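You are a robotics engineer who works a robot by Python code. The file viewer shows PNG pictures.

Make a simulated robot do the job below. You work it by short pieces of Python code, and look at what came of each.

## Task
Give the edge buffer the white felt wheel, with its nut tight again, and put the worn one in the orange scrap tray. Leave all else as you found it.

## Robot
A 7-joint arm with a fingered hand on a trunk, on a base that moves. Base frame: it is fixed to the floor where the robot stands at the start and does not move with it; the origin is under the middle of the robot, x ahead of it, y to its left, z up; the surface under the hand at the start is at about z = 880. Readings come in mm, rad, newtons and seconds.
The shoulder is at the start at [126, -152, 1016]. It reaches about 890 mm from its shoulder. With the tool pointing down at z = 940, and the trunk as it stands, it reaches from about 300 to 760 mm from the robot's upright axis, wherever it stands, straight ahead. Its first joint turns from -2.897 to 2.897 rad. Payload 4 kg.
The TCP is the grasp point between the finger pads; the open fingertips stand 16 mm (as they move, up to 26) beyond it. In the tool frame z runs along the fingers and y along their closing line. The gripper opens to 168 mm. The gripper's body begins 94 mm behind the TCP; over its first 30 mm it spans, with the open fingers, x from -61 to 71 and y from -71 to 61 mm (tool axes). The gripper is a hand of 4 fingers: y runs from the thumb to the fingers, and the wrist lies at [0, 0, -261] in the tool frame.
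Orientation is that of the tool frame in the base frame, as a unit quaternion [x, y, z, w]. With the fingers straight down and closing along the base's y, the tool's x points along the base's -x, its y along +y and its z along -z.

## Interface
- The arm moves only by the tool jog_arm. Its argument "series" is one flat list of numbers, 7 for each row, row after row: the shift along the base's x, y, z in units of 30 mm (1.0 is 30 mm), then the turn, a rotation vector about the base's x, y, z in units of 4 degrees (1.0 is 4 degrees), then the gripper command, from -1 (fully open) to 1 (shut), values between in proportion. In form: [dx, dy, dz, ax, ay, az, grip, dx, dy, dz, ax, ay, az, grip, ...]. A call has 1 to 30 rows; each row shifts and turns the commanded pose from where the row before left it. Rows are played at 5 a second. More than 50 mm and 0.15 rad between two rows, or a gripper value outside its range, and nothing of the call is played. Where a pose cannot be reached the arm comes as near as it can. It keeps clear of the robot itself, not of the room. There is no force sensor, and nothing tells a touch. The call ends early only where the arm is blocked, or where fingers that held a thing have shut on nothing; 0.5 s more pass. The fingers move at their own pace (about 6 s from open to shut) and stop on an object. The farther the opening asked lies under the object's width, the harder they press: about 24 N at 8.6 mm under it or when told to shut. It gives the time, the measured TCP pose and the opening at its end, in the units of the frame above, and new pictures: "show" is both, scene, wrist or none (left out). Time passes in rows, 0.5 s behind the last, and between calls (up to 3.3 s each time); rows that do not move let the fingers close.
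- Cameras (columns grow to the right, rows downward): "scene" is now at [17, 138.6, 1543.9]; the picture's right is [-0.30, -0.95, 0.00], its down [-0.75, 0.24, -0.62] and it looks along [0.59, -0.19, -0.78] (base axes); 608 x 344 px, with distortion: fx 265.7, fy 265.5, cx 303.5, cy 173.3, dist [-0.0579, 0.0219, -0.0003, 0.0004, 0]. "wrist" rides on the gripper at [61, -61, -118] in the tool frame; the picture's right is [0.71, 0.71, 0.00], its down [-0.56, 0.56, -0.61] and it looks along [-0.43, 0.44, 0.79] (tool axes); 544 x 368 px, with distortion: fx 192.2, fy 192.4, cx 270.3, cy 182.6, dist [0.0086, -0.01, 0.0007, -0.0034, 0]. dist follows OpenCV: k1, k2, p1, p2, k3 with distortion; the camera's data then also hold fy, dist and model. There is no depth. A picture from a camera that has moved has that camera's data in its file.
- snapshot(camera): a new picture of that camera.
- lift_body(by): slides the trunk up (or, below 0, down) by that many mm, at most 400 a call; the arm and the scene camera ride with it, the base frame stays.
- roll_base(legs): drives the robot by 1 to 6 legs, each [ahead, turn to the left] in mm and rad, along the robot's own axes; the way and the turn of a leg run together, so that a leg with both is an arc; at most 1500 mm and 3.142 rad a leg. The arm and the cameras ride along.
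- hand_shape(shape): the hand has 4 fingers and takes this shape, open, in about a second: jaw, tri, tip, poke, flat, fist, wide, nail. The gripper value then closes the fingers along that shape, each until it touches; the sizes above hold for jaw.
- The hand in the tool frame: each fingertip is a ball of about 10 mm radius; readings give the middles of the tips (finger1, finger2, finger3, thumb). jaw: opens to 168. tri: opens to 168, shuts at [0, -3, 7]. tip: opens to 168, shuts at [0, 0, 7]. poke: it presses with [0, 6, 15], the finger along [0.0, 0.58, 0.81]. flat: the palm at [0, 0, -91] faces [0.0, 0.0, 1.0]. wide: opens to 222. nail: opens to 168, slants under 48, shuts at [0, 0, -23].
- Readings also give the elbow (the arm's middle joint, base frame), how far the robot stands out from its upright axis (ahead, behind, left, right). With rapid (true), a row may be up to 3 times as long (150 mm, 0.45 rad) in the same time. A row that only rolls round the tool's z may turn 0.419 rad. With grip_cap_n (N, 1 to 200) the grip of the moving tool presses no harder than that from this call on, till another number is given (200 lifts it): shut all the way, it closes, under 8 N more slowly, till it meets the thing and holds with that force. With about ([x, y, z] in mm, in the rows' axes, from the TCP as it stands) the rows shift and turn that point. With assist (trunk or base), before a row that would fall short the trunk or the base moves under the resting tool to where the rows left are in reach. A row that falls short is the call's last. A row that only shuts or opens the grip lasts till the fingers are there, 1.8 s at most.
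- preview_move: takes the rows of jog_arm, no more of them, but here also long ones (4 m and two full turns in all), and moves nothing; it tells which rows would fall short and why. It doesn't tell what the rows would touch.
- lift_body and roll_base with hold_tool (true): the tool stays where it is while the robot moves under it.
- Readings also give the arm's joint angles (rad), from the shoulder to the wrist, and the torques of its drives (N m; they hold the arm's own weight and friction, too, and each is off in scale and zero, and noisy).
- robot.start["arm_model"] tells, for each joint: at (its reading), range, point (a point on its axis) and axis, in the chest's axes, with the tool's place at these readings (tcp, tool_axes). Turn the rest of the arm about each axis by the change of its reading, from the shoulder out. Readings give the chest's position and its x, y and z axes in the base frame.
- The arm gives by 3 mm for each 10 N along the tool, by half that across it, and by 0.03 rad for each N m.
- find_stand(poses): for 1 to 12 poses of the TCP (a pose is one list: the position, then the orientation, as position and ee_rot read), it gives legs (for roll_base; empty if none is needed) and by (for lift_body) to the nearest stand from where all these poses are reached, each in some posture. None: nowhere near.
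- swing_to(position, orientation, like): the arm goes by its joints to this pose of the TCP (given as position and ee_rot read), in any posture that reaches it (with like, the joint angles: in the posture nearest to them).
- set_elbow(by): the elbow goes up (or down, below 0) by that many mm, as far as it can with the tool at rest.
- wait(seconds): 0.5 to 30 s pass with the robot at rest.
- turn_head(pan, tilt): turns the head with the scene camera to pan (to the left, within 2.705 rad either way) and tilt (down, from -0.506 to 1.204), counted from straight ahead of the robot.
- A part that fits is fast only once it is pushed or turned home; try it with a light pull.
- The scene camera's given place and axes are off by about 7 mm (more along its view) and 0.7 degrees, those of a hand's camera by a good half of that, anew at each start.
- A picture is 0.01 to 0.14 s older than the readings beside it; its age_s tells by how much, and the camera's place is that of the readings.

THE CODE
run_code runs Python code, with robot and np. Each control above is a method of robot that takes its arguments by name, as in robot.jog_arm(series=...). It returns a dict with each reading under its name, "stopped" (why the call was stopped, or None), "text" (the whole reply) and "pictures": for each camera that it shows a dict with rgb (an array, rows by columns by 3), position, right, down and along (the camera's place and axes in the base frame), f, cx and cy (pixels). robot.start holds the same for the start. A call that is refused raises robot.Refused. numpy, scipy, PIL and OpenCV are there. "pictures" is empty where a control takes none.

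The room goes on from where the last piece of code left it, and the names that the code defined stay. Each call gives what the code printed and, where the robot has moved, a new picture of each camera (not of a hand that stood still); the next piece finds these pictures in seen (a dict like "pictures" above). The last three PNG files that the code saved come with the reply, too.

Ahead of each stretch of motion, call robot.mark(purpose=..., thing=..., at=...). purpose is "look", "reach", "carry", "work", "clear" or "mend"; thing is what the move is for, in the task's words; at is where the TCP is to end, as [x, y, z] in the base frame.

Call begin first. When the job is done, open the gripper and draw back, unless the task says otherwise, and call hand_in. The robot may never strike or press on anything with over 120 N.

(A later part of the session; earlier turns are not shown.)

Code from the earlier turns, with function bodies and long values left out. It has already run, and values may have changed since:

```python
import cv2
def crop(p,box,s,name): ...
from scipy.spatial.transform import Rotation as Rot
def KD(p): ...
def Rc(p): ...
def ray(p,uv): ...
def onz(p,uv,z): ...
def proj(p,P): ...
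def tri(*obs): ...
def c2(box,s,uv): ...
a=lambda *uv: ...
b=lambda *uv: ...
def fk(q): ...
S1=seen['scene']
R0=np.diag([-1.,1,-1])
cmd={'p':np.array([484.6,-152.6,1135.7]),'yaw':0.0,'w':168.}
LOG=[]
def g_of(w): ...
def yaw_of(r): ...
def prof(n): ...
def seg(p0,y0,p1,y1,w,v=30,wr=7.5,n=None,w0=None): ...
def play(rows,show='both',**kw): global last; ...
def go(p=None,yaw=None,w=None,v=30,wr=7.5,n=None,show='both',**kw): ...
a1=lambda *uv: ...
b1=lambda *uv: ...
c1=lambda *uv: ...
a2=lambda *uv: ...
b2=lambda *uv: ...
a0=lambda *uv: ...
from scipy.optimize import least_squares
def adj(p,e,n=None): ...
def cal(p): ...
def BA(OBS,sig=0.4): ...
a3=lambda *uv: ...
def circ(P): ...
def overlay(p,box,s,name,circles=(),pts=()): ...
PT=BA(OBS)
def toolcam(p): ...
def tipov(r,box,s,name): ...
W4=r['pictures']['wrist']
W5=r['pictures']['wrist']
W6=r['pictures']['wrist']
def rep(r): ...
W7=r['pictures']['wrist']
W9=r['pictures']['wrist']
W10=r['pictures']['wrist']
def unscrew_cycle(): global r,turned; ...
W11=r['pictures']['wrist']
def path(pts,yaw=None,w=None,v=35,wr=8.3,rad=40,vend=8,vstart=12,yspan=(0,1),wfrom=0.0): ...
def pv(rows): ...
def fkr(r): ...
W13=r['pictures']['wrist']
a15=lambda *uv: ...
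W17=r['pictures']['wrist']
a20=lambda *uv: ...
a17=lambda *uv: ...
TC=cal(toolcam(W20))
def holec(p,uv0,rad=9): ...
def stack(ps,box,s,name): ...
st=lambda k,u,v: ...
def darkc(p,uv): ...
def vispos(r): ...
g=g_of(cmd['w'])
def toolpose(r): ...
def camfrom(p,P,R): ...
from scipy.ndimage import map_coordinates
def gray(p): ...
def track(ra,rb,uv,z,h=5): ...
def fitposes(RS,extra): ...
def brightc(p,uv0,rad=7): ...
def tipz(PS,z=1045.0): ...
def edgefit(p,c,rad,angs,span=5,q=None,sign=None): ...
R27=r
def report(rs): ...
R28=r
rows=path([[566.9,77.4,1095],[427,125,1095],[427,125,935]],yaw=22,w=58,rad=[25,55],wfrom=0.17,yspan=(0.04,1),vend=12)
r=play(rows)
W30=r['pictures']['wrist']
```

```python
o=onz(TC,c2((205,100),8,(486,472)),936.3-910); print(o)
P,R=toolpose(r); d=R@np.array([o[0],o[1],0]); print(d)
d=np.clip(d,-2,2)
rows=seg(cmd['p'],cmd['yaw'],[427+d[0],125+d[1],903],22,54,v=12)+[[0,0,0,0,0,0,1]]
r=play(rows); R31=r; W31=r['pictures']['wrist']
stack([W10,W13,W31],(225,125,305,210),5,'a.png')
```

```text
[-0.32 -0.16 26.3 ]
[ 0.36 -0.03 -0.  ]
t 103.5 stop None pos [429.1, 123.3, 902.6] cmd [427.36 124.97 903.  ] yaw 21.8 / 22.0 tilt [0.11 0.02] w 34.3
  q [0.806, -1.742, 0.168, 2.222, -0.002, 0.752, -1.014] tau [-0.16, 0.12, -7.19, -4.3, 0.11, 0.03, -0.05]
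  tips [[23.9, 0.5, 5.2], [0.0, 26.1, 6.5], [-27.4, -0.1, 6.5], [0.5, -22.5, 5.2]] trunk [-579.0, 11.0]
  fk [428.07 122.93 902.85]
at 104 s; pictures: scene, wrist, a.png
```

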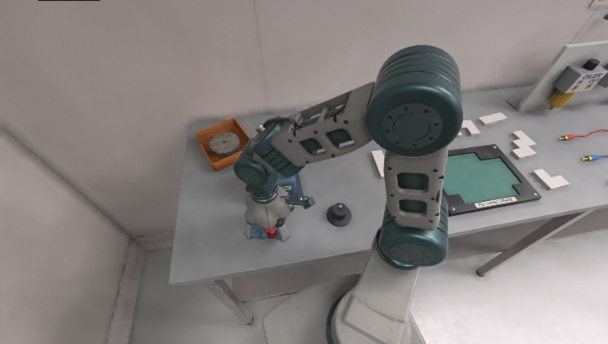

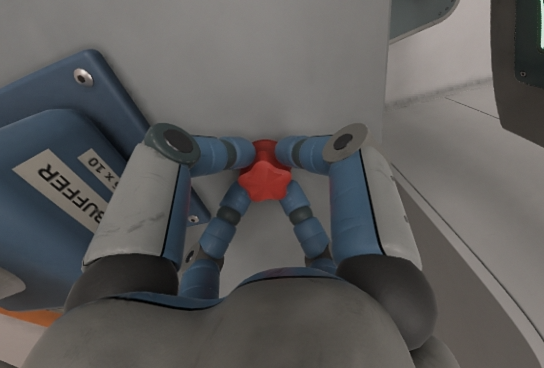

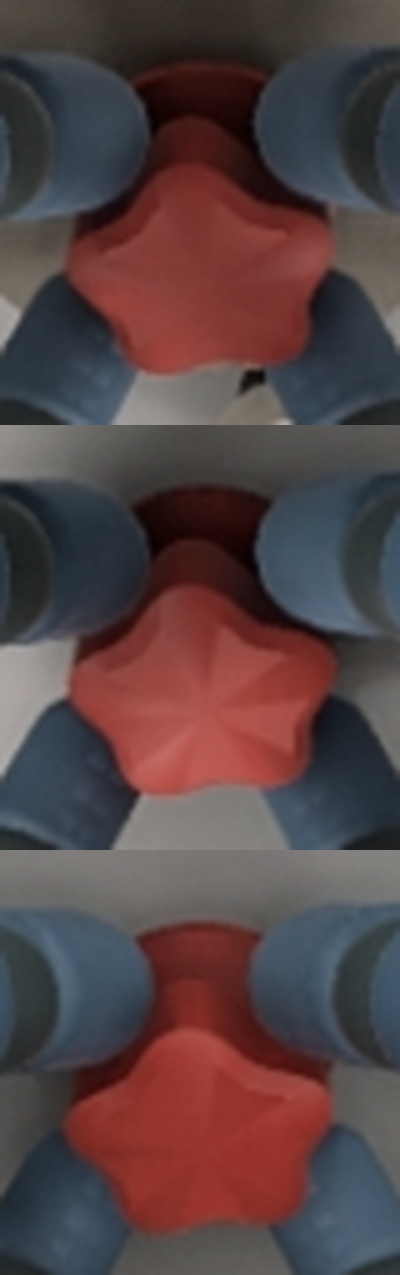

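```python
def redness(p):
    im=p['rgb'].astype(float); return (im[...,0]-0.5*(im[...,1]+im[...,2]))/(im.sum(2)+30)
def edges(p,P3,N3,span=3.0):
    red=p['rgb'].astype(float); red=red[...,0]-0.5*(red[...,1]+red[...,2]); out=[]
    t=np.linspace(-span,span,61)
    for P_,N_ in zip(P3,N3):
        U=proj(TC,P_+np.outer(t,N_)); v=map_coordinates(red,U[:,::-1].T,order=1)
        mid=(v[:8].mean()+v[-8:].mean())/2; k=np.nonzero(v<mid)[0]; k=max(k[0],1) if len(k) else 30
        fr=(v[k-1]-mid)/(v[k-1]-v[k]+1e-9); out.append(U[k-1]+(U[k]-U[k-1])*np.clip(fr,0,1))
    return np.array(out)
# model from W13 (nut on the bench, bottom 22.8 under the TCP, top 7 over it)
C13=onz(TC,c2((185,70),6,(485,678)),-7.0); print('C13',C13)
m=(cv2.resize(redness(W13),None,fx=4,fy=4,interpolation=cv2.INTER_LINEAR)>0.10).astype(np.uint8); m[:,:4*225]=0;m[:,4*305:]=0
cn=max(cv2.findContours(m,cv2.RETR_EXTERNAL,cv2.CHAIN_APPROX_NONE)[0],key=len)[:,0].astype(float); cn=(cn+.5)/4-.5
from scipy.ndimage import gaussian_filter1d
cn=gaussian_filter1d(cn,4,axis=0,mode='wrap')
M3=[];MN=[]
for i in range(0,len(cn),6):
    u=cn[i]; z=-5.0 if u[1]>172 else (21.5 if u[1]<141 else None)
    if z is None: continue
    P_=onz(TC,u,z); tn=onz(TC,cn[(i+3)%len(cn)],z)-onz(TC,cn[i-3],z); n_=np.array([tn[1],-tn[0],0]); n_/=np.linalg.norm(n_)
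    if n_@(P_-C13)<0: n_=-n_
    M3.append(P_);MN.append(n_)
M3=np.array(M3);MN=np.array(MN); U=edges(W13,M3,MN); M3=np.array([onz(TC,u,P_[2]) for u,P_ in zip(U,M3)])-C13
def nutpose(p,x0=None):
    best=None
    for st0 in ([0,0,0,0],[-1.8,1.5,0,0]):
        x=np.r_[C13,0]+st0
        for it in range(4):
            Rz=Rot.from_euler('z',x[3],degrees=True).as_matrix(); P3=M3@Rz.T+x[:3]; N3=MN@Rz.T; U=edges(p,P3,N3)
            def f(y):
                Rz=Rot.from_euler('z',y[3],degrees=True).as_matrix(); Q=M3@Rz.T+y[:3]
                return np.array([(onz(TC,u,q_[2])-q_)@n_ for u,q_,n_ in zip(U,Q,MN@Rz.T)])
            s=least_squares(f,x,loss='soft_l1',f_scale=0.2); x=s.x
        if best is None or s.cost<best[1]: best=(x,s.cost)
    return best
RW=lambda W:[rr for _,rr in LOG if rr['pictures'].get('wrist') is W][0]
for nm,W in (('W4',W4),('W5',W5),('W6',W6),('W7',W7),('W9',W9),('W10',W10),('W11',W11),('W13',W13),('W31',W31)):
    x,c=nutpose(W); P,R=toolpose(RW(W)); print(nm,x,round(c,2),'nut top in base',P+R@x[:3])
```

```text
C13 [-0.32  0.76 -7.  ]
W4 [-0.35 -1.43 -7.22 -1.83] 1.01 nut top in base [ 569.17   77.73 1060.22]
W5 [-0.28 -1.38 -7.44 -1.14] 0.68 nut top in base [ 568.85   78.95 1060.4 ]
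W6 [-0.55 -1.78 -7.45 -0.85] 0.65 nut top in base [ 567.97   76.57 1061.01]
W7 [-0.   -1.91 -8.03 -1.43] 0.98 nut top in base [ 568.97   78.07 1062.93]
W9 [ 0.06 -0.7  -7.88 -0.93] 0.76 nut top in base [ 569.47   78.5  1064.88]
W10 [ 0.35  0.01 -8.81 -0.01] 1.18 nut top in base [ 569.16   77.85 1067.44]
W11 [ 0.53  0.07 -8.   -0.29] 0.76 nut top in base [ 568.92   79.03 1070.53]
W13 [-0.39  0.79 -6.87  0.06] 0.03 nut top in base [427.75 123.33 910.5 ]
W31 [-1.66  1.64 -7.94 -0.02] 0.9 nut top in base [429.   125.07 910.79]
at 104 s; pictures: none, as the robot has not moved
```

```python
robot.mark(purpose="carry",thing="the nut",at=[571,79,1059])
rows=path([[427.4,125,1096],[569.9,79.7,1096],[569.9,79.7,1071]],yaw=166,rad=[55,20],yspan=(0.03,0.97),vend=6,vstart=8)
pv(rows)
r=play(rows); R32=r; W32=r['pictures']['wrist']
x,c=nutpose(W32); P,R=toolpose(r); print(x,c,P+R@np.array([x[0],x[1],22]))
stack([W10,W32],(180,5,360,215),4,'a.png')
```

```text
22 every row is in reach
fingertips at the last pose, as now bent (base frame): [[594.0, 74.0, 1065.0], [565.0, 54.0, 1065.0], [545.0, 86.0, 1065.0], [577.0, 102.0, 1066.0]]
t 108.7 stop None pos [570.6, 79.4, 1070.7] cmd [ 569.9   79.7 1071. ] yaw 166.0 / 166.0 tilt [-0.1   0.13] w 34.1
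  q [1.072, -1.475, 0.578, 0.995, -1.129, 1.573, -2.936] tau [-0.74, 0.48, -11.2, -4.76, 0.16, -0.13, -0.08]
  tips [[23.9, 0.5, 5.2], [0.7, 25.3, 5.5], [-27.4, -0.1, 6.5], [-0.2, -22.7, 6.5]] trunk [-579.0, 11.0]
  fk [ 570.9    79.3  1070.51]
[-0.56  0.4  -9.7  -0.03] 1.266402401887045 [ 570.22   78.98 1048.51]
at 109 s; pictures: scene, wrist, a.png
```

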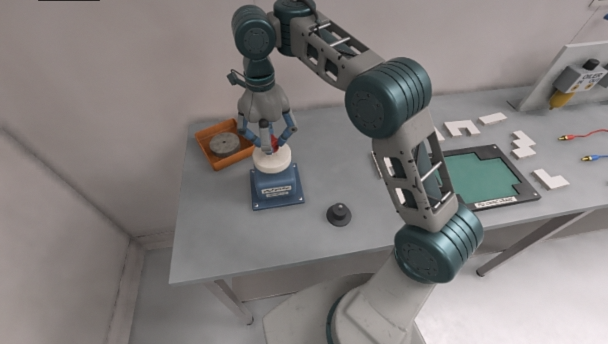

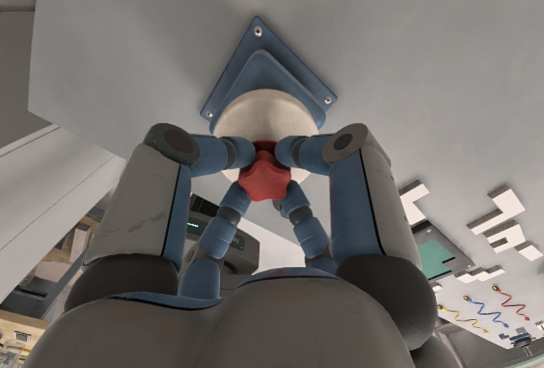

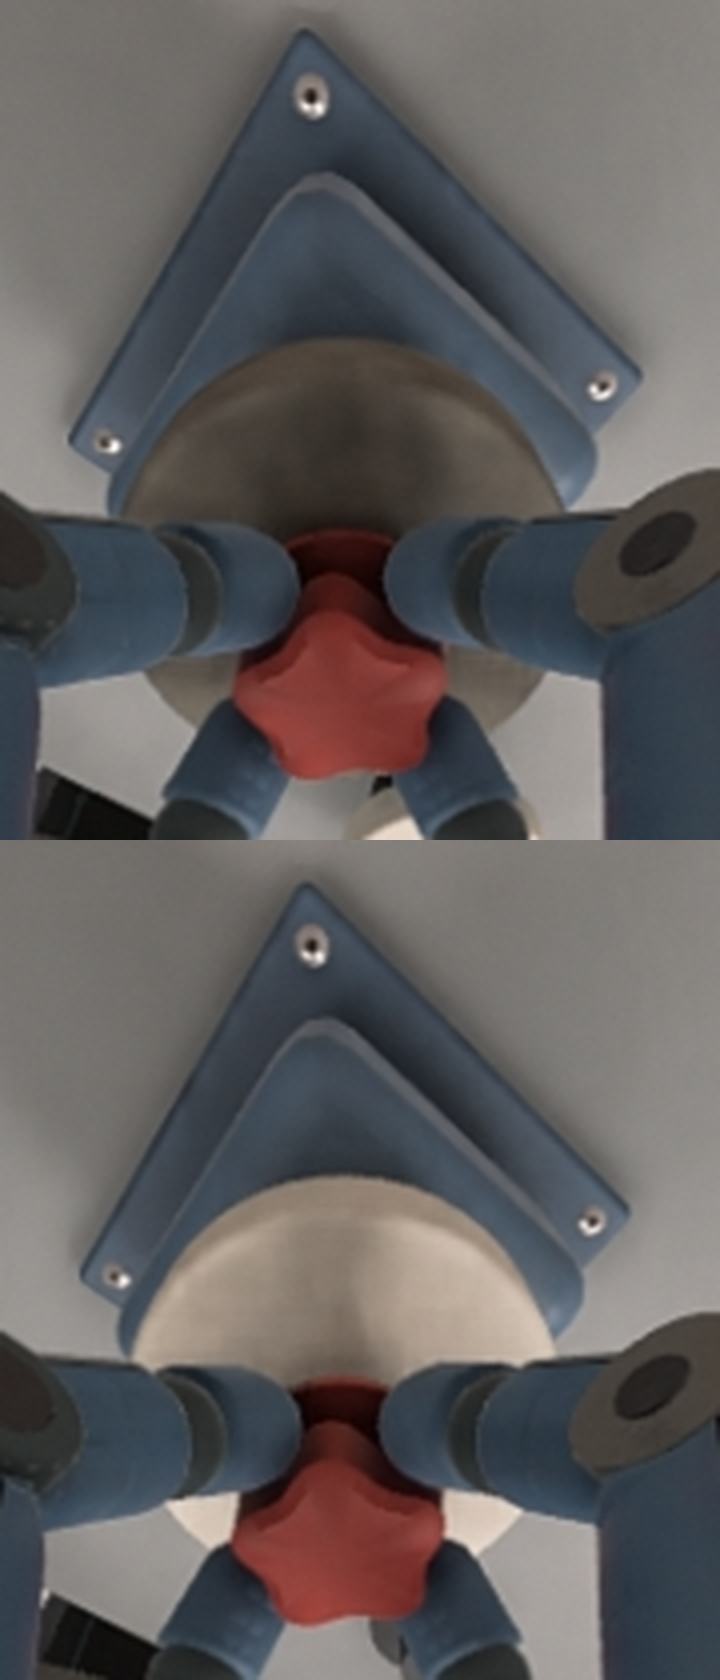

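```python
def nutworld(r,ztop=None,zt=None):
    p=r['pictures']['wrist']; P,R=toolpose(r); q=camfrom(p,P,R)
    sh=np.array([onz(q,darkc(p,darkc(p,proj(q,PT[k])[0])),891)[:2]-PT[k][:2] for k in ('FL','BL','BR')])
    x,c=nutpose(p); uv=proj(TC,x[:3])[0]
    N=onz(q,uv,ztop) if ztop else P+R@onz(TC,uv,zt)
    return N,sh.mean(0),N[:2]-0.65*sh.mean(0),np.degrees(R[:2,2])
for W,z in ((W7,1062.1),(W9,1063.85),(W10,1065.65)): print(nutworld(RW(W),z))
print(nutworld(R32,zt=-7.4))
```

```text
(array([ 568.43,   77.7 , 1062.1 ]), array([-0.42, -1.18]), array([568.71,  78.47]), array([-0.28, -0.42]))
(array([ 568.77,   78.11, 1063.85]), array([-0.27, -0.19]), array([568.94,  78.24]), array([ 0.06, -0.26]))
(array([ 567.93,   77.16, 1065.65]), array([-0.69, -1.21]), array([568.38,  77.95]), array([-0.14, -0.24]))
(array([ 568.67,   78.19, 1077.92]), array([-0.15, -0.4 ]), array([568.77,  78.45]), array([-0.12, -0.18]))
at 109 s; pictures: none, as the robot has not moved
```

```python
r=play([[-0.2/30,-0.2/30,-1.5/30,0,0,0,1],[0,0,-2/30,0,0,0,1],[0,0,-2.5/30,0,0,0,1],[0,0,-3/30,0,0,0,1],[0,0,-3/30,0,0,0,1],[0,0,-2.5/30,0,0,0,1]])
R33=r; print(nutworld(r,zt=-7.4),nutpose(r['pictures']['wrist']))
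```

```text
t 110.4 stop None pos [570.9, 79.7, 1058.3] cmd [ 569.7   79.5 1056.5] yaw 166.0 / 166.0 tilt [-0.09  0.24] w 34.1
  q [1.124, -1.524, 0.654, 0.918, -1.23, 1.576, -2.838] tau [-2.81, -1.05, -10.55, -3.86, 0.02, -0.98, -0.04]
  tips [[23.9, 0.5, 5.2], [0.7, 25.3, 5.5], [-27.4, -0.1, 6.5], [-0.2, -22.7, 6.5]] trunk [-579.0, 11.0]
  fk [ 570.17   79.25 1057.02]
(array([ 567.85,   78.04, 1064.43]), array([-0.16, -0.08]), array([567.95,  78.09]), array([-0.04, -0.33])) (array([-0.54,  0.48, -9.81,  0.31]), np.float64(1.1815347148196094))
at 110 s; pictures: scene, wrist
```

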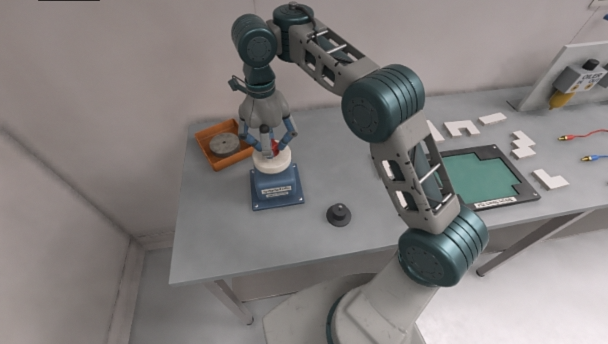

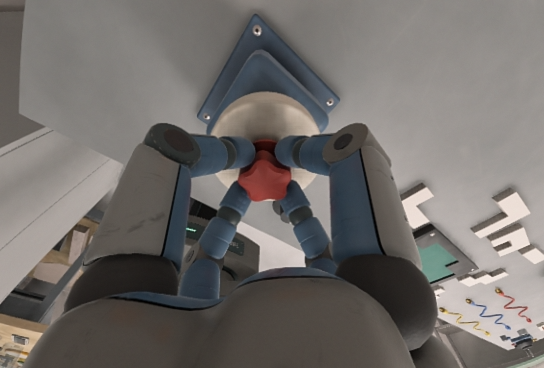

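```python
AX=np.array([567.5,77.4]); ECC=np.array([-1.85,1.7,0])
def screwrows(dyaw,wr,dz=None,ecc=ECC):
    rows=seg(cmd['p'],cmd['yaw'],cmd['p'],cmd['yaw']+dyaw,0,wr=wr); y=cmd['yaw']; p=cmd['p'].copy()
    dz=dyaw*1.5/360 if dz is None else dz
    for row in rows:
        y+=row[5]*4; t=AX-(Rot.from_euler('z',y,degrees=True).as_matrix()@R0@ecc)[:2]
        row[0],row[1]=(t-p[:2])/30; row[2]=dz*row[5]*4/dyaw/30; p[:2]=t
    return rows
robot.mark(purpose="work",thing="the nut",at=[568.5,77.8,1056])
screwed=0
try:
    r=play(screwrows(-216,16,dz=-1.6),show='wrist'); screwed+=216
except robot.Refused as e: print('refused',e)
```

```text
t 113.9 stop None pos [567.4, 77.6, 1056.4] cmd [ 565.01   77.72 1054.9 ] yaw -50.2 / -50.0 tilt [-0.15 -0.31] w 34.2
  q [1.316, -1.854, 0.553, 1.08, -0.059, 1.504, -0.099] tau [-1.0, -0.75, -9.6, -4.32, -0.25, 0.21, 0.04]
  tips [[23.9, 0.5, 5.2], [0.7, 25.3, 5.5], [-27.4, -0.1, 6.5], [-0.2, -22.7, 6.5]] trunk [-579.0, 11.0]
  fk [ 566.94   78.44 1057.46]
at 114 s; pictures: scene, wrist
```

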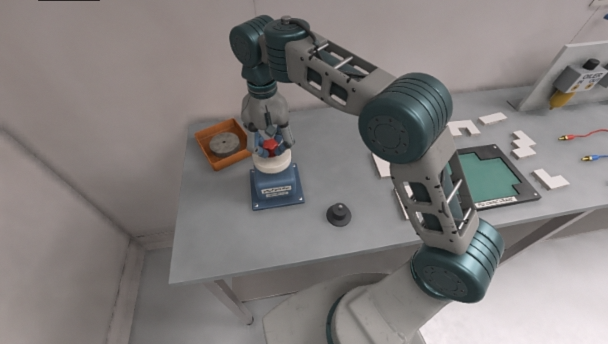

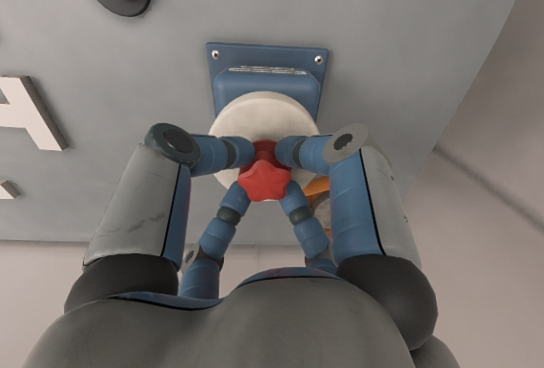

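```python
r=play(screwrows(-216,18),show='wrist'); screwed+=216
def nutz(r):
    p=r['pictures']['wrist']; P,R=toolpose(r); q=camfrom(p,P,R); x,c=nutpose(p); o,d=ray(q,proj(TC,x[:3])[0])
    t=((np.array([568.5,78.0])-o[:2])@d[:2])/(d[:2]@d[:2]); return o+t*d,x
print(nutz(r),nutz(LOG[-2][1]),nutz(R33),[nutz(RW(W))[0] for W in (W4,W5,W6,W7,W9,W10)])
```

```text
t 117.3 stop None pos [571.6, 76.9, 1055.8] cmd [ 569.32   75.67 1054.  ] yaw -266.1 / -266.0 tilt [-0.4  -0.09] w 33.7
  q [1.26, -1.944, 0.668, 0.897, 0.962, 1.569, 2.8] tau [-0.29, -0.19, -10.1, -3.67, 0.23, 0.04, -0.01]
  tips [[23.9, 0.5, 5.2], [0.3, 25.9, 5.1], [-27.4, -0.1, 6.5], [-0.2, -22.7, 6.5]] trunk [-579.0, 11.0]
  fk [ 571.03   76.23 1056.14]
(array([ 568.89,   78.4 , 1063.1 ]), array([-0.89,  0.64, -9.4 ,  0.3 ])) (array([ 568.47,   77.73, 1066.24]), array([-1.53,  0.8 , -8.71,  0.42])) (array([ 568.33,   78.3 , 1065.12]), array([-0.54,  0.48, -9.81,  0.31])) [array([ 568.83,   78.23, 1059.44]), array([ 568.68,   78.98, 1060.18]), array([ 567.56,   76.92, 1061.7 ]), array([ 568.62,   77.83, 1062.39]), array([ 568.51,   77.97, 1063.48]), array([ 568.72,   77.6 , 1066.8 ])]
at 117 s; pictures: scene, wrist
```

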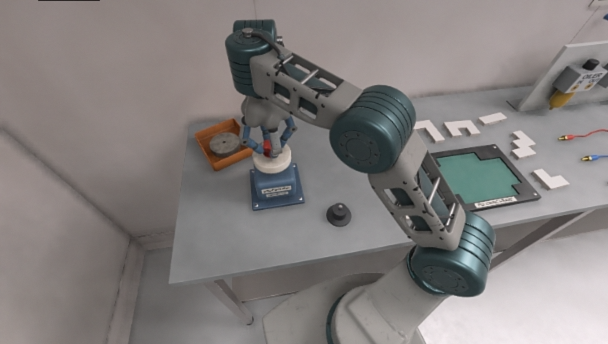

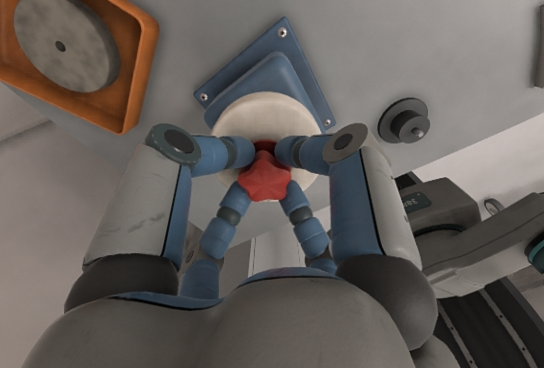

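```python
def windback(z,dy=432):
    robot.mark(purpose="reach",thing="the nut",at=[568.5,77.8,z])
    rows=[[0,0,(z-cmd['p'][2])/30,0,0,0,g_of(55)],[0,0,0,0,0,0,g_of(55)]]
    rr=seg(cmd['p'],cmd['yaw'],cmd['p'],cmd['yaw']+dy,55,wr=23); rr[0][0],rr[0][1]=(AX-cmd['p'][:2])/30
    return play(rows+rr,show='wrist')
r=windback(1056.5)
if not r['stopped']:
    robot.mark(purpose="work",thing="the nut",at=[568.5,77.8,1054])
    rows=[[0,0,0,0,0,0,1]]+screwrows(-432,19,dz=-3.0,ecc=np.zeros(3)); print(len(rows))
    r=play(rows,show='wrist'); screwed+=432; print(nutz(r))
crop(r['pictures']['wrist'],(185,90,355,250),6,'a.png')
```

```text
Traceback (most recent call last):
  File "code58", line 7, in <module>
    r=windback(1056.5)
  File "code58", line 6, in windback
    return play(rows+rr,show='wrist')
  File "code8", line 28, in play
    r=robot.jog_arm(series=[float(x) for row in rows for x in row],**({'show':show} if show else {}),**kw)
Refused: row 3 steps farther than a row can; nothing moved
at 117 s; pictures: scene, wrist
```

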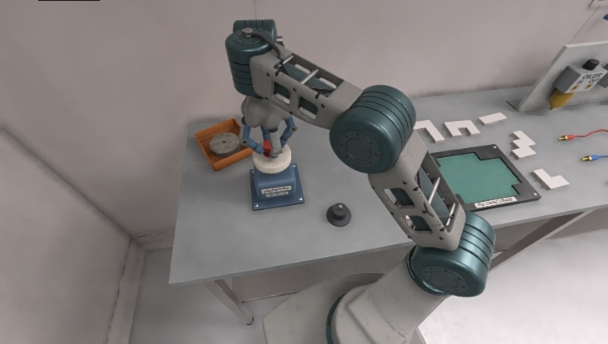

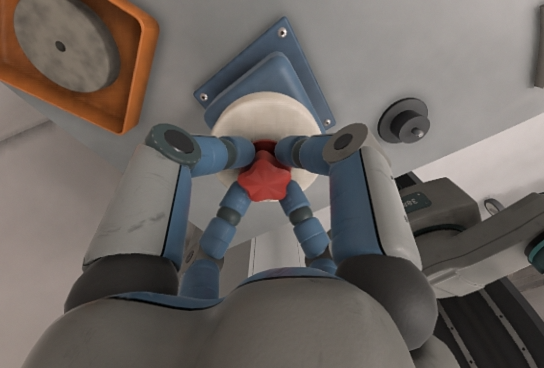

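```python
def windback(z,dy=432):
    robot.mark(purpose="reach",thing="the nut",at=[568.5,77.8,z])
    rows=[[0,0,(z-cmd['p'][2])/30,0,0,0,g_of(55)],[0,0,0,0,0,0,g_of(55)]]
    rr=seg(cmd['p'],cmd['yaw'],[AX[0],AX[1],cmd['p'][2]],cmd['yaw']+dy,55,wr=23)
    return play(rows+rr,show='wrist')
r=windback(1056.5)
if not r['stopped']:
    robot.mark(purpose="work",thing="the nut",at=[568.5,77.8,1054])
    rows=[[0,0,0,0,0,0,1]]+screwrows(-432,19,dz=-3.0,ecc=np.zeros(3)); print(len(rows))
    r=play(rows,show='wrist'); screwed+=432; print(nutz(r))
crop(r['pictures']['wrist'],(185,90,355,250),6,'a.png')
```

```text
t 122.5 stop None pos [568.0, 77.3, 1056.7] cmd [ 567.5   77.4 1056.5] yaw 166.1 / 166.0 tilt [0.13 0.1 ] w 55.7
  q [1.119, -1.51, 0.654, 0.918, -1.29, 1.571, -2.793] tau [-0.58, -0.03, -11.65, -4.66, 0.11, -0.15, -0.07]
  tips [[37.0, -0.4, 5.8], [-0.2, 37.3, 7.4], [-37.1, 0.1, 7.1], [-0.5, -37.0, 5.6]] trunk [-579.0, 11.0]
  fk [ 568.42   77.28 1057.02]
26
t 129.2 stop None pos [568.9, 78.0, 1053.8] cmd [ 567.5   77.4 1053.5] yaw -266.4 / -266.0 tilt [ 0.25 -0.24] w 34.1
  q [1.258, -1.946, 0.668, 0.899, 0.962, 1.578, 2.805] tau [0.02, 0.84, -11.77, -4.62, 0.1, -0.29, 0.05]
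  tips [[26.2, -0.5, 6.2], [-0.3, 23.8, 6.2], [-24.3, 0.3, 7.3], [0.5, -26.6, 5.9]] trunk [-579.0, 11.0]
  fk [ 567.8    78.23 1055.63]
(array([ 568.68,   78.19, 1063.61]), array([ 0.54, -1.28, -8.83,  1.05]))
at 129 s; pictures: scene, wrist, a.png
```

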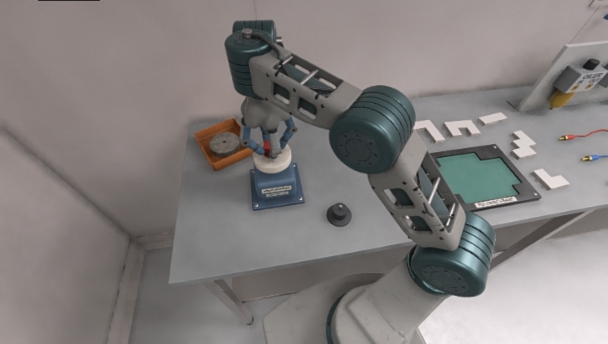

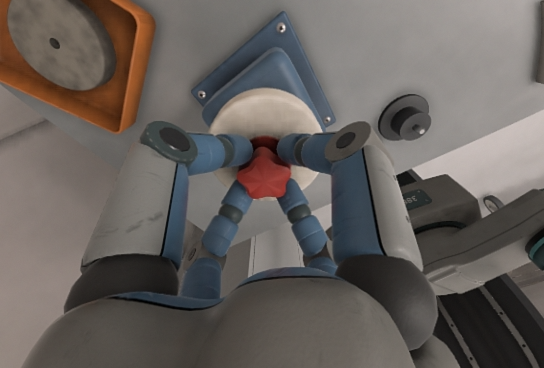

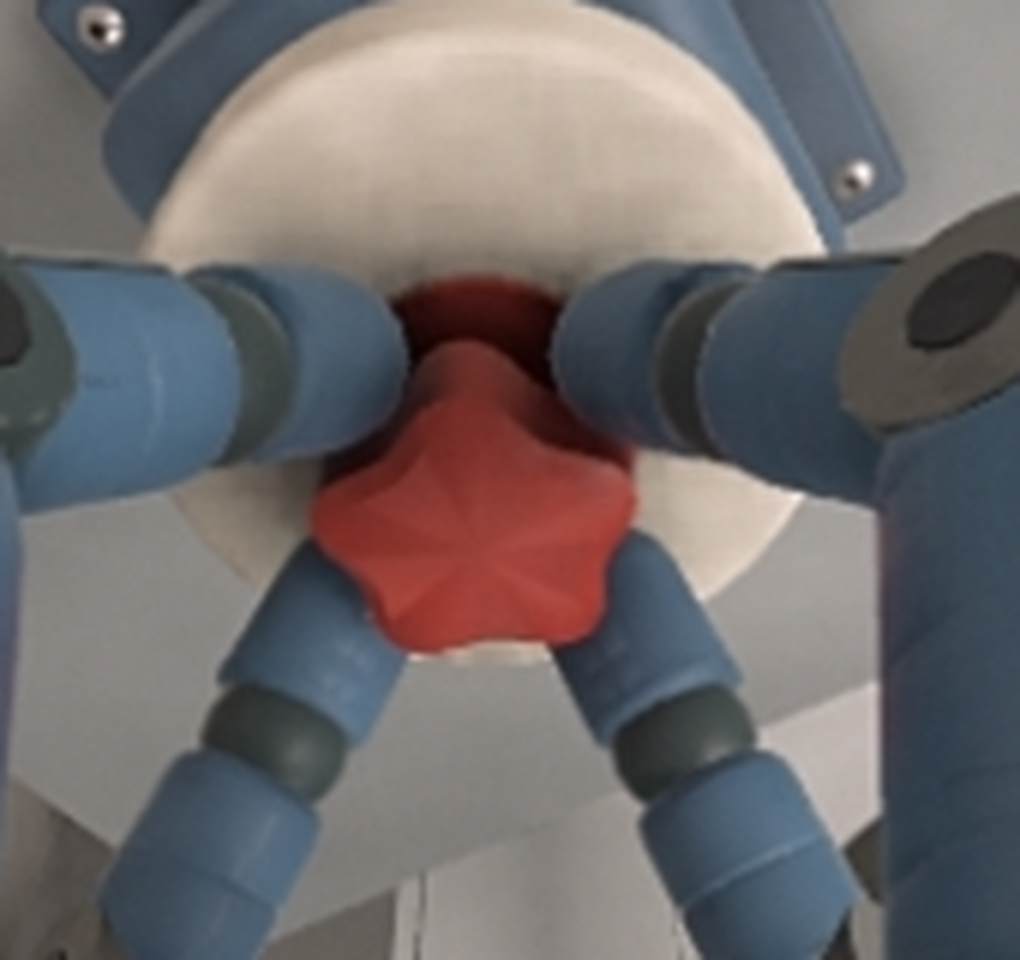

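```python
def gapinfo(r):
    p=r['pictures']['wrist']; x,c=nutpose(p); uv=proj(TC,x[:3])[0]; im=p['rgb'].astype(float)
    # the wheel's near lower edge against the blue body
    col=(im[75:105,261:270,0]-im[75:105,261:270,2]).mean(1); gr=np.gradient(col); k=gr.argmax(); ks=np.arange(k-2,k+3); ve=75+(gr[ks]*ks).sum()/gr[ks].sum()
    z=(fkr(r)[2]+r['position'][2]+0.5+p['position'][2]-118+0.3)/3
    e=onz(TC,(265,ve),z-1006.5); dirn=np.array([-1,1,0])/2**.5; ax=e@dirn+50
    o,d=ray(TC,uv); t=(ax-o@dirn)/(d@dirn); return round(z,1),round(ve,2),round(uv[1],2),round(z-(o+t*d)[2],2)
for W,tn in ((W4,0),(W5,45),(W6,195),(W7,450),(W9,875),(W10,1307)): print(tn,gapinfo(RW(W)))
for _,rr in LOG[-5:]: print(gapinfo(rr))
```

```text
0 (np.float64(1053.2), np.float64(88.3), np.float64(181.12), np.float64(1061.77))
45 (np.float64(1053.5), np.float64(88.71), np.float64(181.29), np.float64(1061.79))
195 (np.float64(1054.3), np.float64(88.13), np.float64(181.2), np.float64(1062.82))
450 (np.float64(1054.7), np.float64(87.76), np.float64(181.16), np.float64(1063.43))
875 (np.float64(1057.4), np.float64(88.89), np.float64(181.92), np.float64(1065.24))
1307 (np.float64(1059.0), np.float64(88.97), np.float64(183.02), np.float64(1067.61))
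(np.float64(1057.8), np.float64(91.03), np.float64(184.92), np.float64(1066.99))
(np.float64(1057.1), np.float64(90.82), np.float64(184.97), np.float64(1066.78))
(np.float64(1056.5), np.float64(91.13), np.float64(184.95), np.float64(1066.03))
(np.float64(1056.9), np.float64(87.98), np.float64(181.52), np.float64(1065.28))
(np.float64(1054.4), np.float64(87.17), np.float64(181.9), np.float64(1064.62))
at 129 s; pictures: none, as the robot has not moved
```

```python
def stroke(parts,wr=18):
    global r,screwed
    robot.mark(purpose="work",thing="the nut",at=[568.5,77.8,1053])
    for i,dy in enumerate(parts):
        rows=screwrows(-dy,wr,dz=-dy*1.5/360-(1.0 if i==0 and cmd['w']>1 else 0),ecc=np.zeros(3))
        if cmd['w']>1: rows=[[0,0,0,0,0,0,1]]+rows
        r=play(rows,show='wrist'); screwed+=dy
        x,c=nutpose(r['pictures']['wrist']); print('screwed',screwed,gapinfo(r),x,c)
        if r['stopped'] or r['joint torques'][6]>0.2 or abs(x[3])>4: break
r=windback(1055.0)
if not r['stopped']: stroke([252,90,90])
crop(r['pictures']['wrist'],(185,90,355,250),6,'a.png')
```

```text
t 134.4 stop None pos [570.2, 76.7, 1054.2] cmd [ 567.5   77.4 1055. ] yaw 165.7 / 166.0 tilt [-0.14 -0.21] w 56.1
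  q [1.152, -1.543, 0.675, 0.894, -1.274, 1.567, -2.8] tau [-0.35, -0.21, -11.31, -5.1, -0.04, -0.08, -0.12]
  tips [[37.0, -0.5, 6.9], [-0.6, 36.8, 6.4], [-38.4, -0.1, 6.7], [-0.1, -37.3, 6.1]] trunk [-579.0, 11.0]
  fk [ 568.75   77.86 1053.74]
t 139.5 stop None pos [568.7, 77.8, 1054.0] cmd [ 567.5    77.4  1052.95] yaw -86.4 / -86.0 tilt [0.16 0.17] w 35.7
  q [1.454, -1.96, 0.695, 0.864, -0.157, 1.587, 0.6] tau [-2.35, -0.59, -12.89, -5.49, 0.05, -0.65, 0.0]
  tips [[26.4, 0.4, 6.0], [0.2, 25.3, 5.4], [-25.4, -0.2, 6.2], [0.1, -23.8, 5.1]] trunk [-579.0, 11.0]
  fk [ 568.44   77.2  1052.82]
screwed 1116 (np.float64(1053.9), np.float64(89.91), np.float64(182.76), np.float64(1062.68)) [-0.35  0.44 -7.46  2.23] 0.40710894624698357
t 141.3 stop None pos [568.5, 77.9, 1053.3] cmd [ 567.5    77.4  1052.58] yaw -176.3 / -176.0 tilt [ 0.   -0.11] w 35.6
  q [1.374, -2.005, 0.682, 0.885, 0.621, 1.574, 1.518] tau [-0.64, 0.77, -12.45, -5.17, 0.14, -0.69, 0.05]
  tips [[26.4, 0.4, 6.0], [0.2, 25.3, 5.4], [-25.4, -0.2, 6.2], [0.1, -23.8, 5.1]] trunk [-579.0, 11.0]
  fk [ 569.04   77.23 1053.01]
screwed 1206 (np.float64(1053.6), np.float64(90.72), np.float64(182.92), np.float64(1061.92)) [ 0.09  0.3  -8.19  1.96] 0.8523677489501889
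t 143.1 stop None pos [570.0, 77.8, 1052.4] cmd [ 567.5   77.4 1052.2] yaw -266.6 / -266.0 tilt [-0.25  0.07] w 35.7
  q [1.145, -1.874, 0.679, 0.888, 1.302, 1.569, 2.508] tau [0.66, 0.9, -11.72, -3.62, 0.38, 0.22, 0.07]
  tips [[26.4, 0.4, 6.0], [0.1, 24.9, 5.2], [-25.4, -0.2, 6.2], [0.1, -23.8, 5.1]] trunk [-579.0, 11.0]
  fk [ 569.07   77.77 1053.44]
screwed 1296 (np.float64(1053.4), np.float64(89.71), np.float64(182.65), np.float64(1062.38)) [-0.19  0.45 -7.47  2.23] 1.1462370318535744
at 143 s; pictures: scene, wrist, a.png
```

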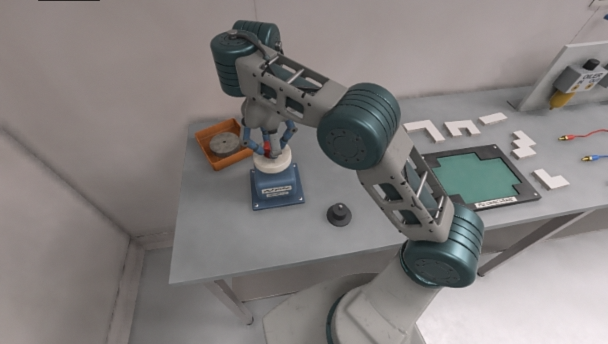

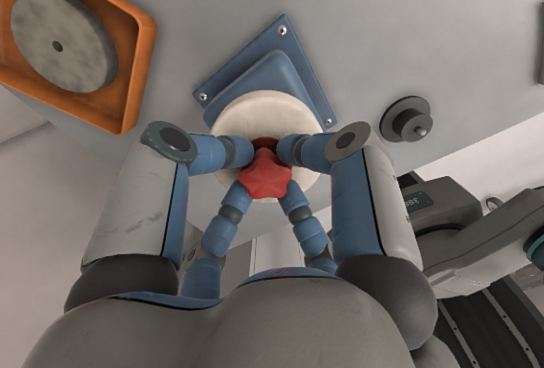

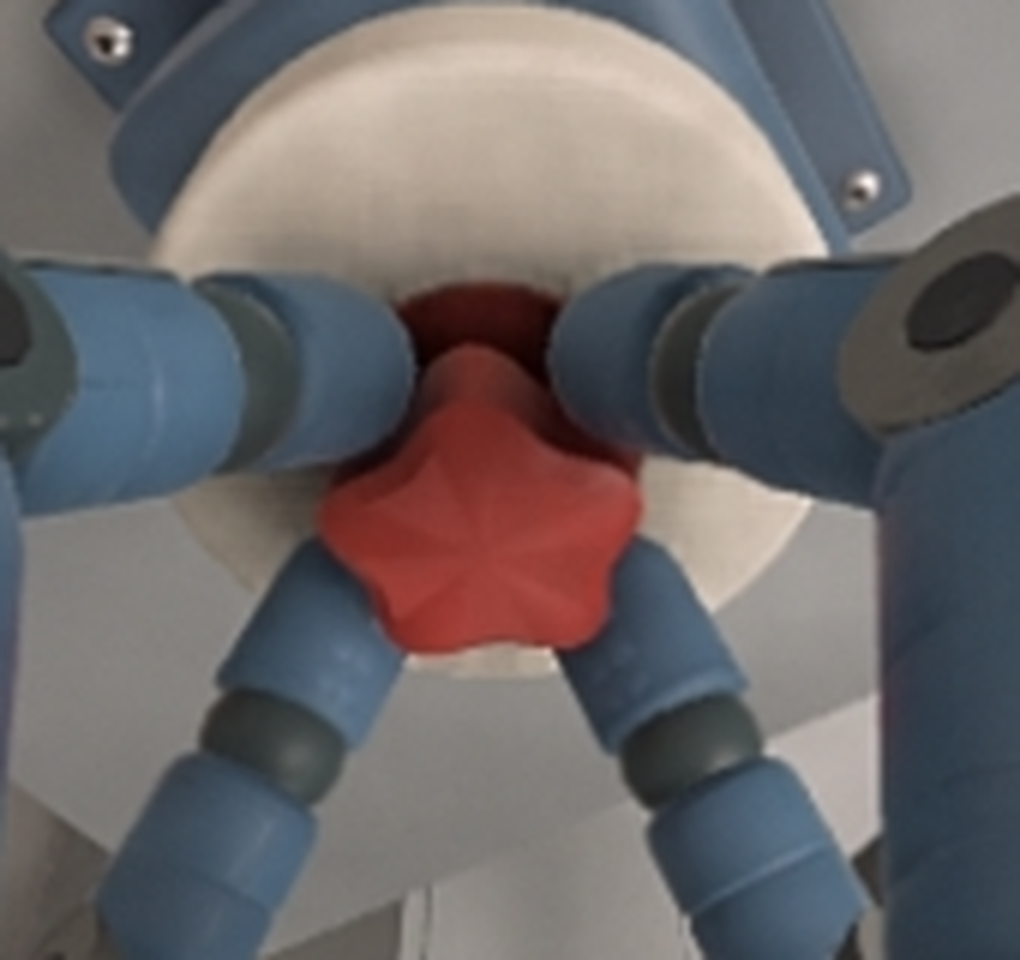

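```python
r=windback(1054.2,dy=288)
if not r['stopped']: stroke([48,40,40,40,40,40,40],wr=14)
crop(r['pictures']['wrist'],(185,90,355,250),6,'a.png')
```

```text
t 146.8 stop None pos [569.2, 76.8, 1053.4] cmd [ 567.5   77.4 1054.2] yaw 22.3 / 22.0 tilt [-0.18  0.32] w 55.2
  q [1.208, -1.611, 0.667, 0.901, -1.105, 1.574, -0.45] tau [-1.03, 0.46, -11.89, -4.59, 0.13, 0.02, 0.01]
  tips [[36.8, -0.5, 6.8], [0.2, 36.6, 6.5], [-36.7, -0.1, 5.9], [0.4, -36.4, 6.7]] trunk [-579.0, 11.0]
  fk [ 568.97   76.64 1055.53]
t 149.4 stop None pos [567.9, 77.5, 1053.2] cmd [ 567.5   77.4 1053. ] yaw -26.0 / -26.0 tilt [0.03 0.11] w 34.0
  q [1.323, -1.758, 0.667, 0.904, -0.747, 1.573, 0.066] tau [-0.03, -0.25, -11.96, -5.0, 0.02, 0.26, 0.07]
  tips [[24.6, -0.7, 6.0], [-0.2, 24.4, 5.8], [-26.3, 0.6, 6.0], [-0.5, -23.6, 6.3]] trunk [-579.0, 11.0]
  fk [ 568.45   77.24 1054.79]
screwed 1344 (np.float64(1054.0), np.float64(89.93), np.float64(183.24), np.float64(1063.34)) [-1.38  0.51 -7.04  3.05] 0.7346521246787937
t 150.3 stop None pos [567.8, 77.8, 1052.9] cmd [ 567.5    77.4  1052.83] yaw -66.0 / -66.0 tilt [ 0.13 -0.22] w 34.1
  q [1.381, -1.85, 0.651, 0.93, -0.429, 1.56, 0.482] tau [1.21, 0.28, -11.24, -4.62, 0.17, 0.81, 0.03]
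  tips [[24.6, -0.7, 6.0], [-0.2, 24.4, 5.8], [-26.3, 0.6, 6.0], [-0.5, -23.6, 6.3]] trunk [-579.0, 11.0]
  fk [ 568.67   77.07 1055.02]
screwed 1384 (np.float64(1053.8), np.float64(90.92), np.float64(183.38), np.float64(1062.42)) [-1.29  0.44 -7.37  2.82] 0.6236265218864404
t 151.4 stop None pos [568.3, 77.2, 1053.0] cmd [ 567.5    77.4  1052.67] yaw -105.8 / -106.0 tilt [0.09 0.07] w 34.1
  q [1.41, -1.932, 0.649, 0.934, -0.089, 1.559, 0.885] tau [-0.29, 0.24, -12.13, -4.66, 0.27, 0.46, 0.22]
  tips [[24.6, -0.7, 6.0], [-0.2, 24.4, 5.8], [-26.3, 0.6, 6.0], [-0.5, -23.6, 6.3]] trunk [-579.0, 11.0]
  fk [ 568.64   78.27 1054.76]
screwed 1424 (np.float64(1053.7), np.float64(91.21), np.float64(183.55), np.float64(1062.24)) [-1.39  0.62 -7.32  2.57] 0.8378319850349012
at 151 s; pictures: scene, wrist, a.png
```

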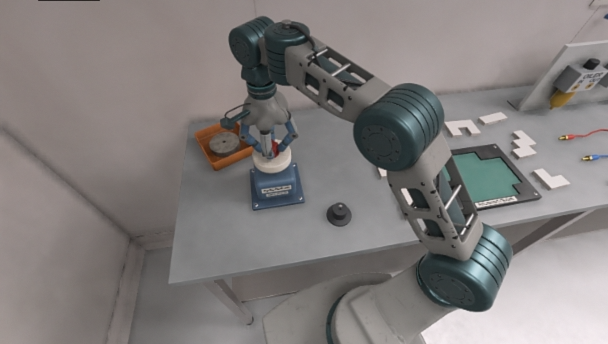

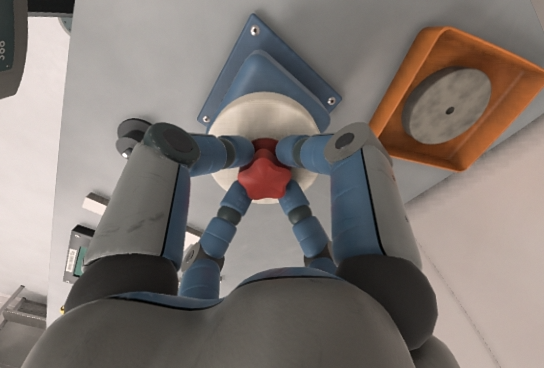

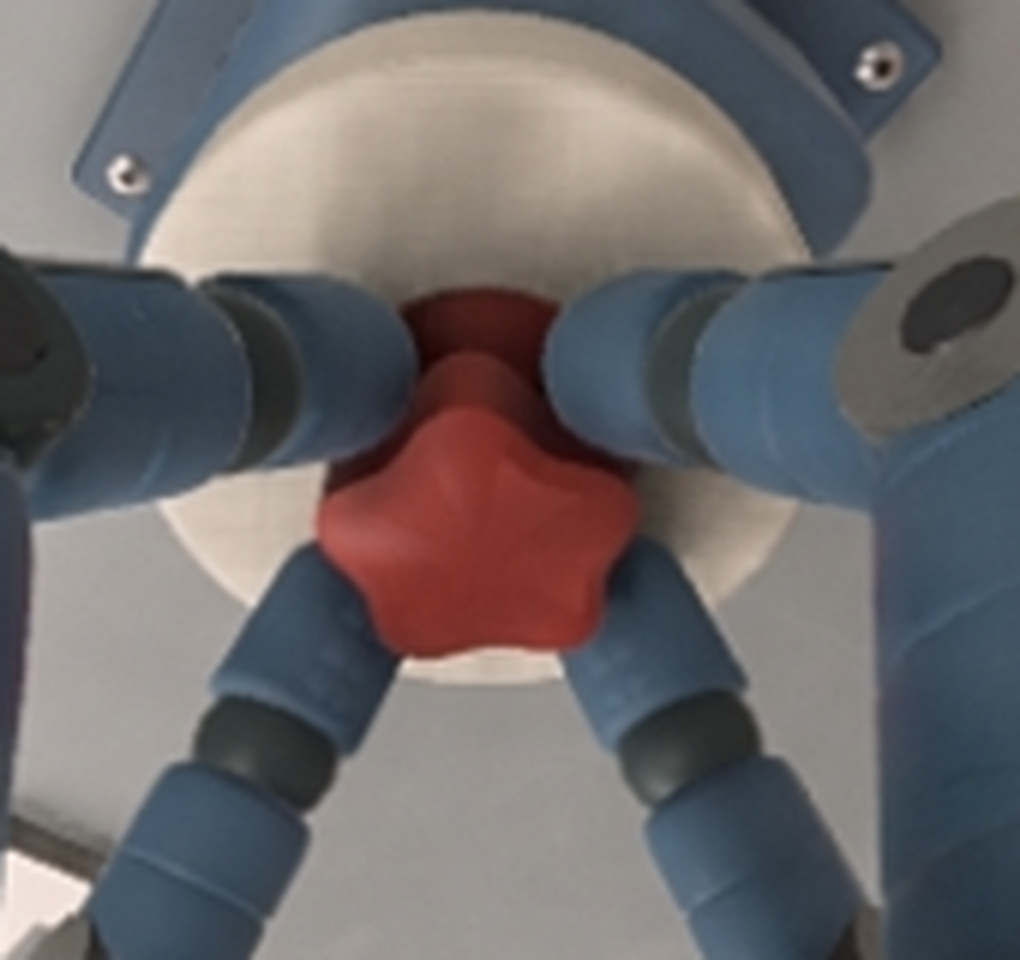

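```python
robot.mark(purpose="work",thing="the nut",at=[568.5,77.8,1053])
for i in range(5):
    r=go(yaw=cmd['yaw']-10,n=2,show='wrist'); screwed+=10
    x,c=nutpose(r['pictures']['wrist']); print('screwed',screwed,x,c)
    if r['stopped'] or r['joint torques'][6]>1.0 or x[3]<-1: break
crop(r['pictures']['wrist'],(185,90,355,250),6,'a.png')
```

```text
t 152.1 stop None pos [568.3, 77.3, 1053.0] cmd [ 567.5    77.4  1052.67] yaw -115.6 / -116.0 tilt [-0.26 -0.03] w 34.1
  q [1.447, -1.957, 0.677, 0.892, -0.134, 1.569, 1.091] tau [1.49, 0.73, -12.23, -4.68, 0.62, 0.58, 0.49]
  tips [[24.6, -0.7, 6.0], [-0.2, 24.4, 5.8], [-26.3, 0.6, 6.0], [-0.5, -23.6, 6.3]] trunk [-579.0, 11.0]
  fk [ 568.59   77.86 1053.45]
screwed 1434 [-1.06  0.47 -7.66  1.83] 0.40394712551546264
t 152.7 stop None pos [568.3, 77.5, 1053.0] cmd [ 567.5    77.4  1052.67] yaw -124.8 / -126.0 tilt [-0.3  -0.16] w 34.1
  q [1.449, -1.953, 0.682, 0.885, -0.169, 1.571, 1.283] tau [0.31, 1.07, -12.17, -5.42, 0.91, 0.44, 1.06]
  tips [[24.6, -0.7, 6.0], [-0.2, 24.4, 5.8], [-26.3, 0.6, 6.0], [-0.5, -23.6, 6.3]] trunk [-579.0, 11.0]
  fk [ 568.87   77.76 1053.06]
screwed 1444 [-1.14  0.71 -7.65 -1.23] 0.8756766747316296
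at 153 s; pictures: scene, wrist, a.png
```

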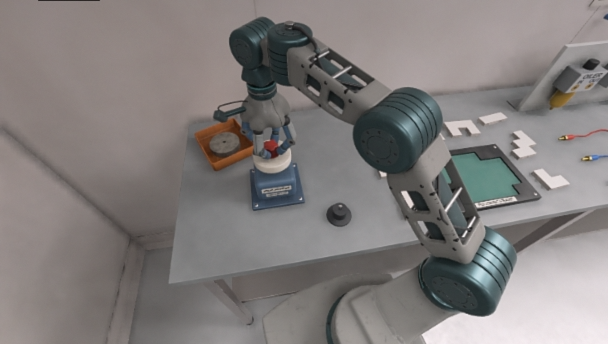

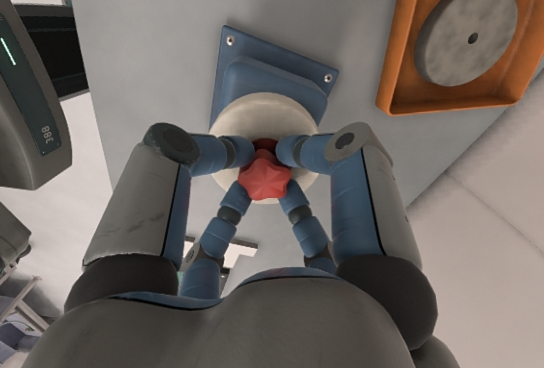

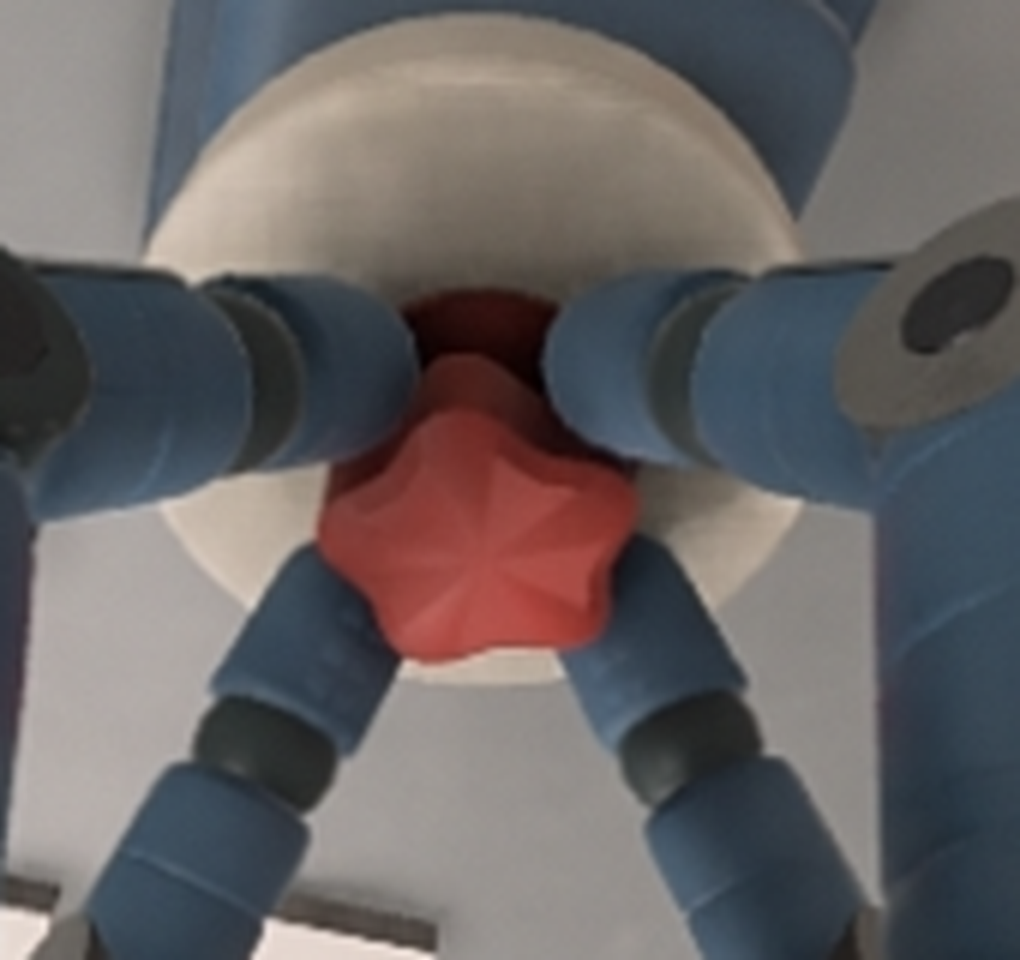

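```python
robot.mark(purpose="clear",thing="the nut",at=[520,-40,1135])
r=play([[0,0,0,0,0,0,g_of(60)]],show='wrist'); RF=r
crop(r['pictures']['wrist'],(185,90,355,250),6,'a.png')
r=play(path([[567.5,77.4,1135],[520,-40,1135]],w=110,rad=40,wfrom=0.1))
SF=r['pictures']['scene']
stack([S1,SF],(185,105,435,240),5,'b.png')
crop(r['pictures']['wrist'],(230,0,480,130),5,'c.png')
```

```text
t 153.9 stop None pos [568.4, 77.4, 1053.0] cmd [ 567.5    77.4  1052.67] yaw -125.8 / -126.0 tilt [-0.1  -0.05] w 61.2
  q [1.449, -1.953, 0.677, 0.892, -0.162, 1.571, 1.292] tau [-0.16, -0.21, -11.94, -5.38, 0.11, 0.01, -0.06]
  tips [[40.2, 0.0, 6.7], [1.2, 39.0, 7.1], [-38.7, 0.1, 6.0], [-0.3, -40.5, 6.1]] trunk [-579.0, 11.0]
  fk [ 568.01   76.69 1053.45]
t 156.3 stop None pos [519.4, -41.6, 1135.5] cmd [ 520.  -40. 1135.] yaw -125.8 / -126.0 tilt [-0.1  -0.05] w 109.7
  q [1.527, -1.847, 0.312, 1.166, 0.003, 1.66, 0.939] tau [-0.87, 0.46, -9.42, -5.52, -0.02, 0.07, -0.01]
  tips [[64.5, -0.9, 6.8], [0.2, 64.0, 6.9], [-64.1, 0.4, 7.0], [-0.2, -64.0, 7.0]] trunk [-579.0, 11.0]
  fk [ 519.65  -40.96 1135.98]
at 156 s; pictures: scene, wrist, a.png, b.png, c.png
```

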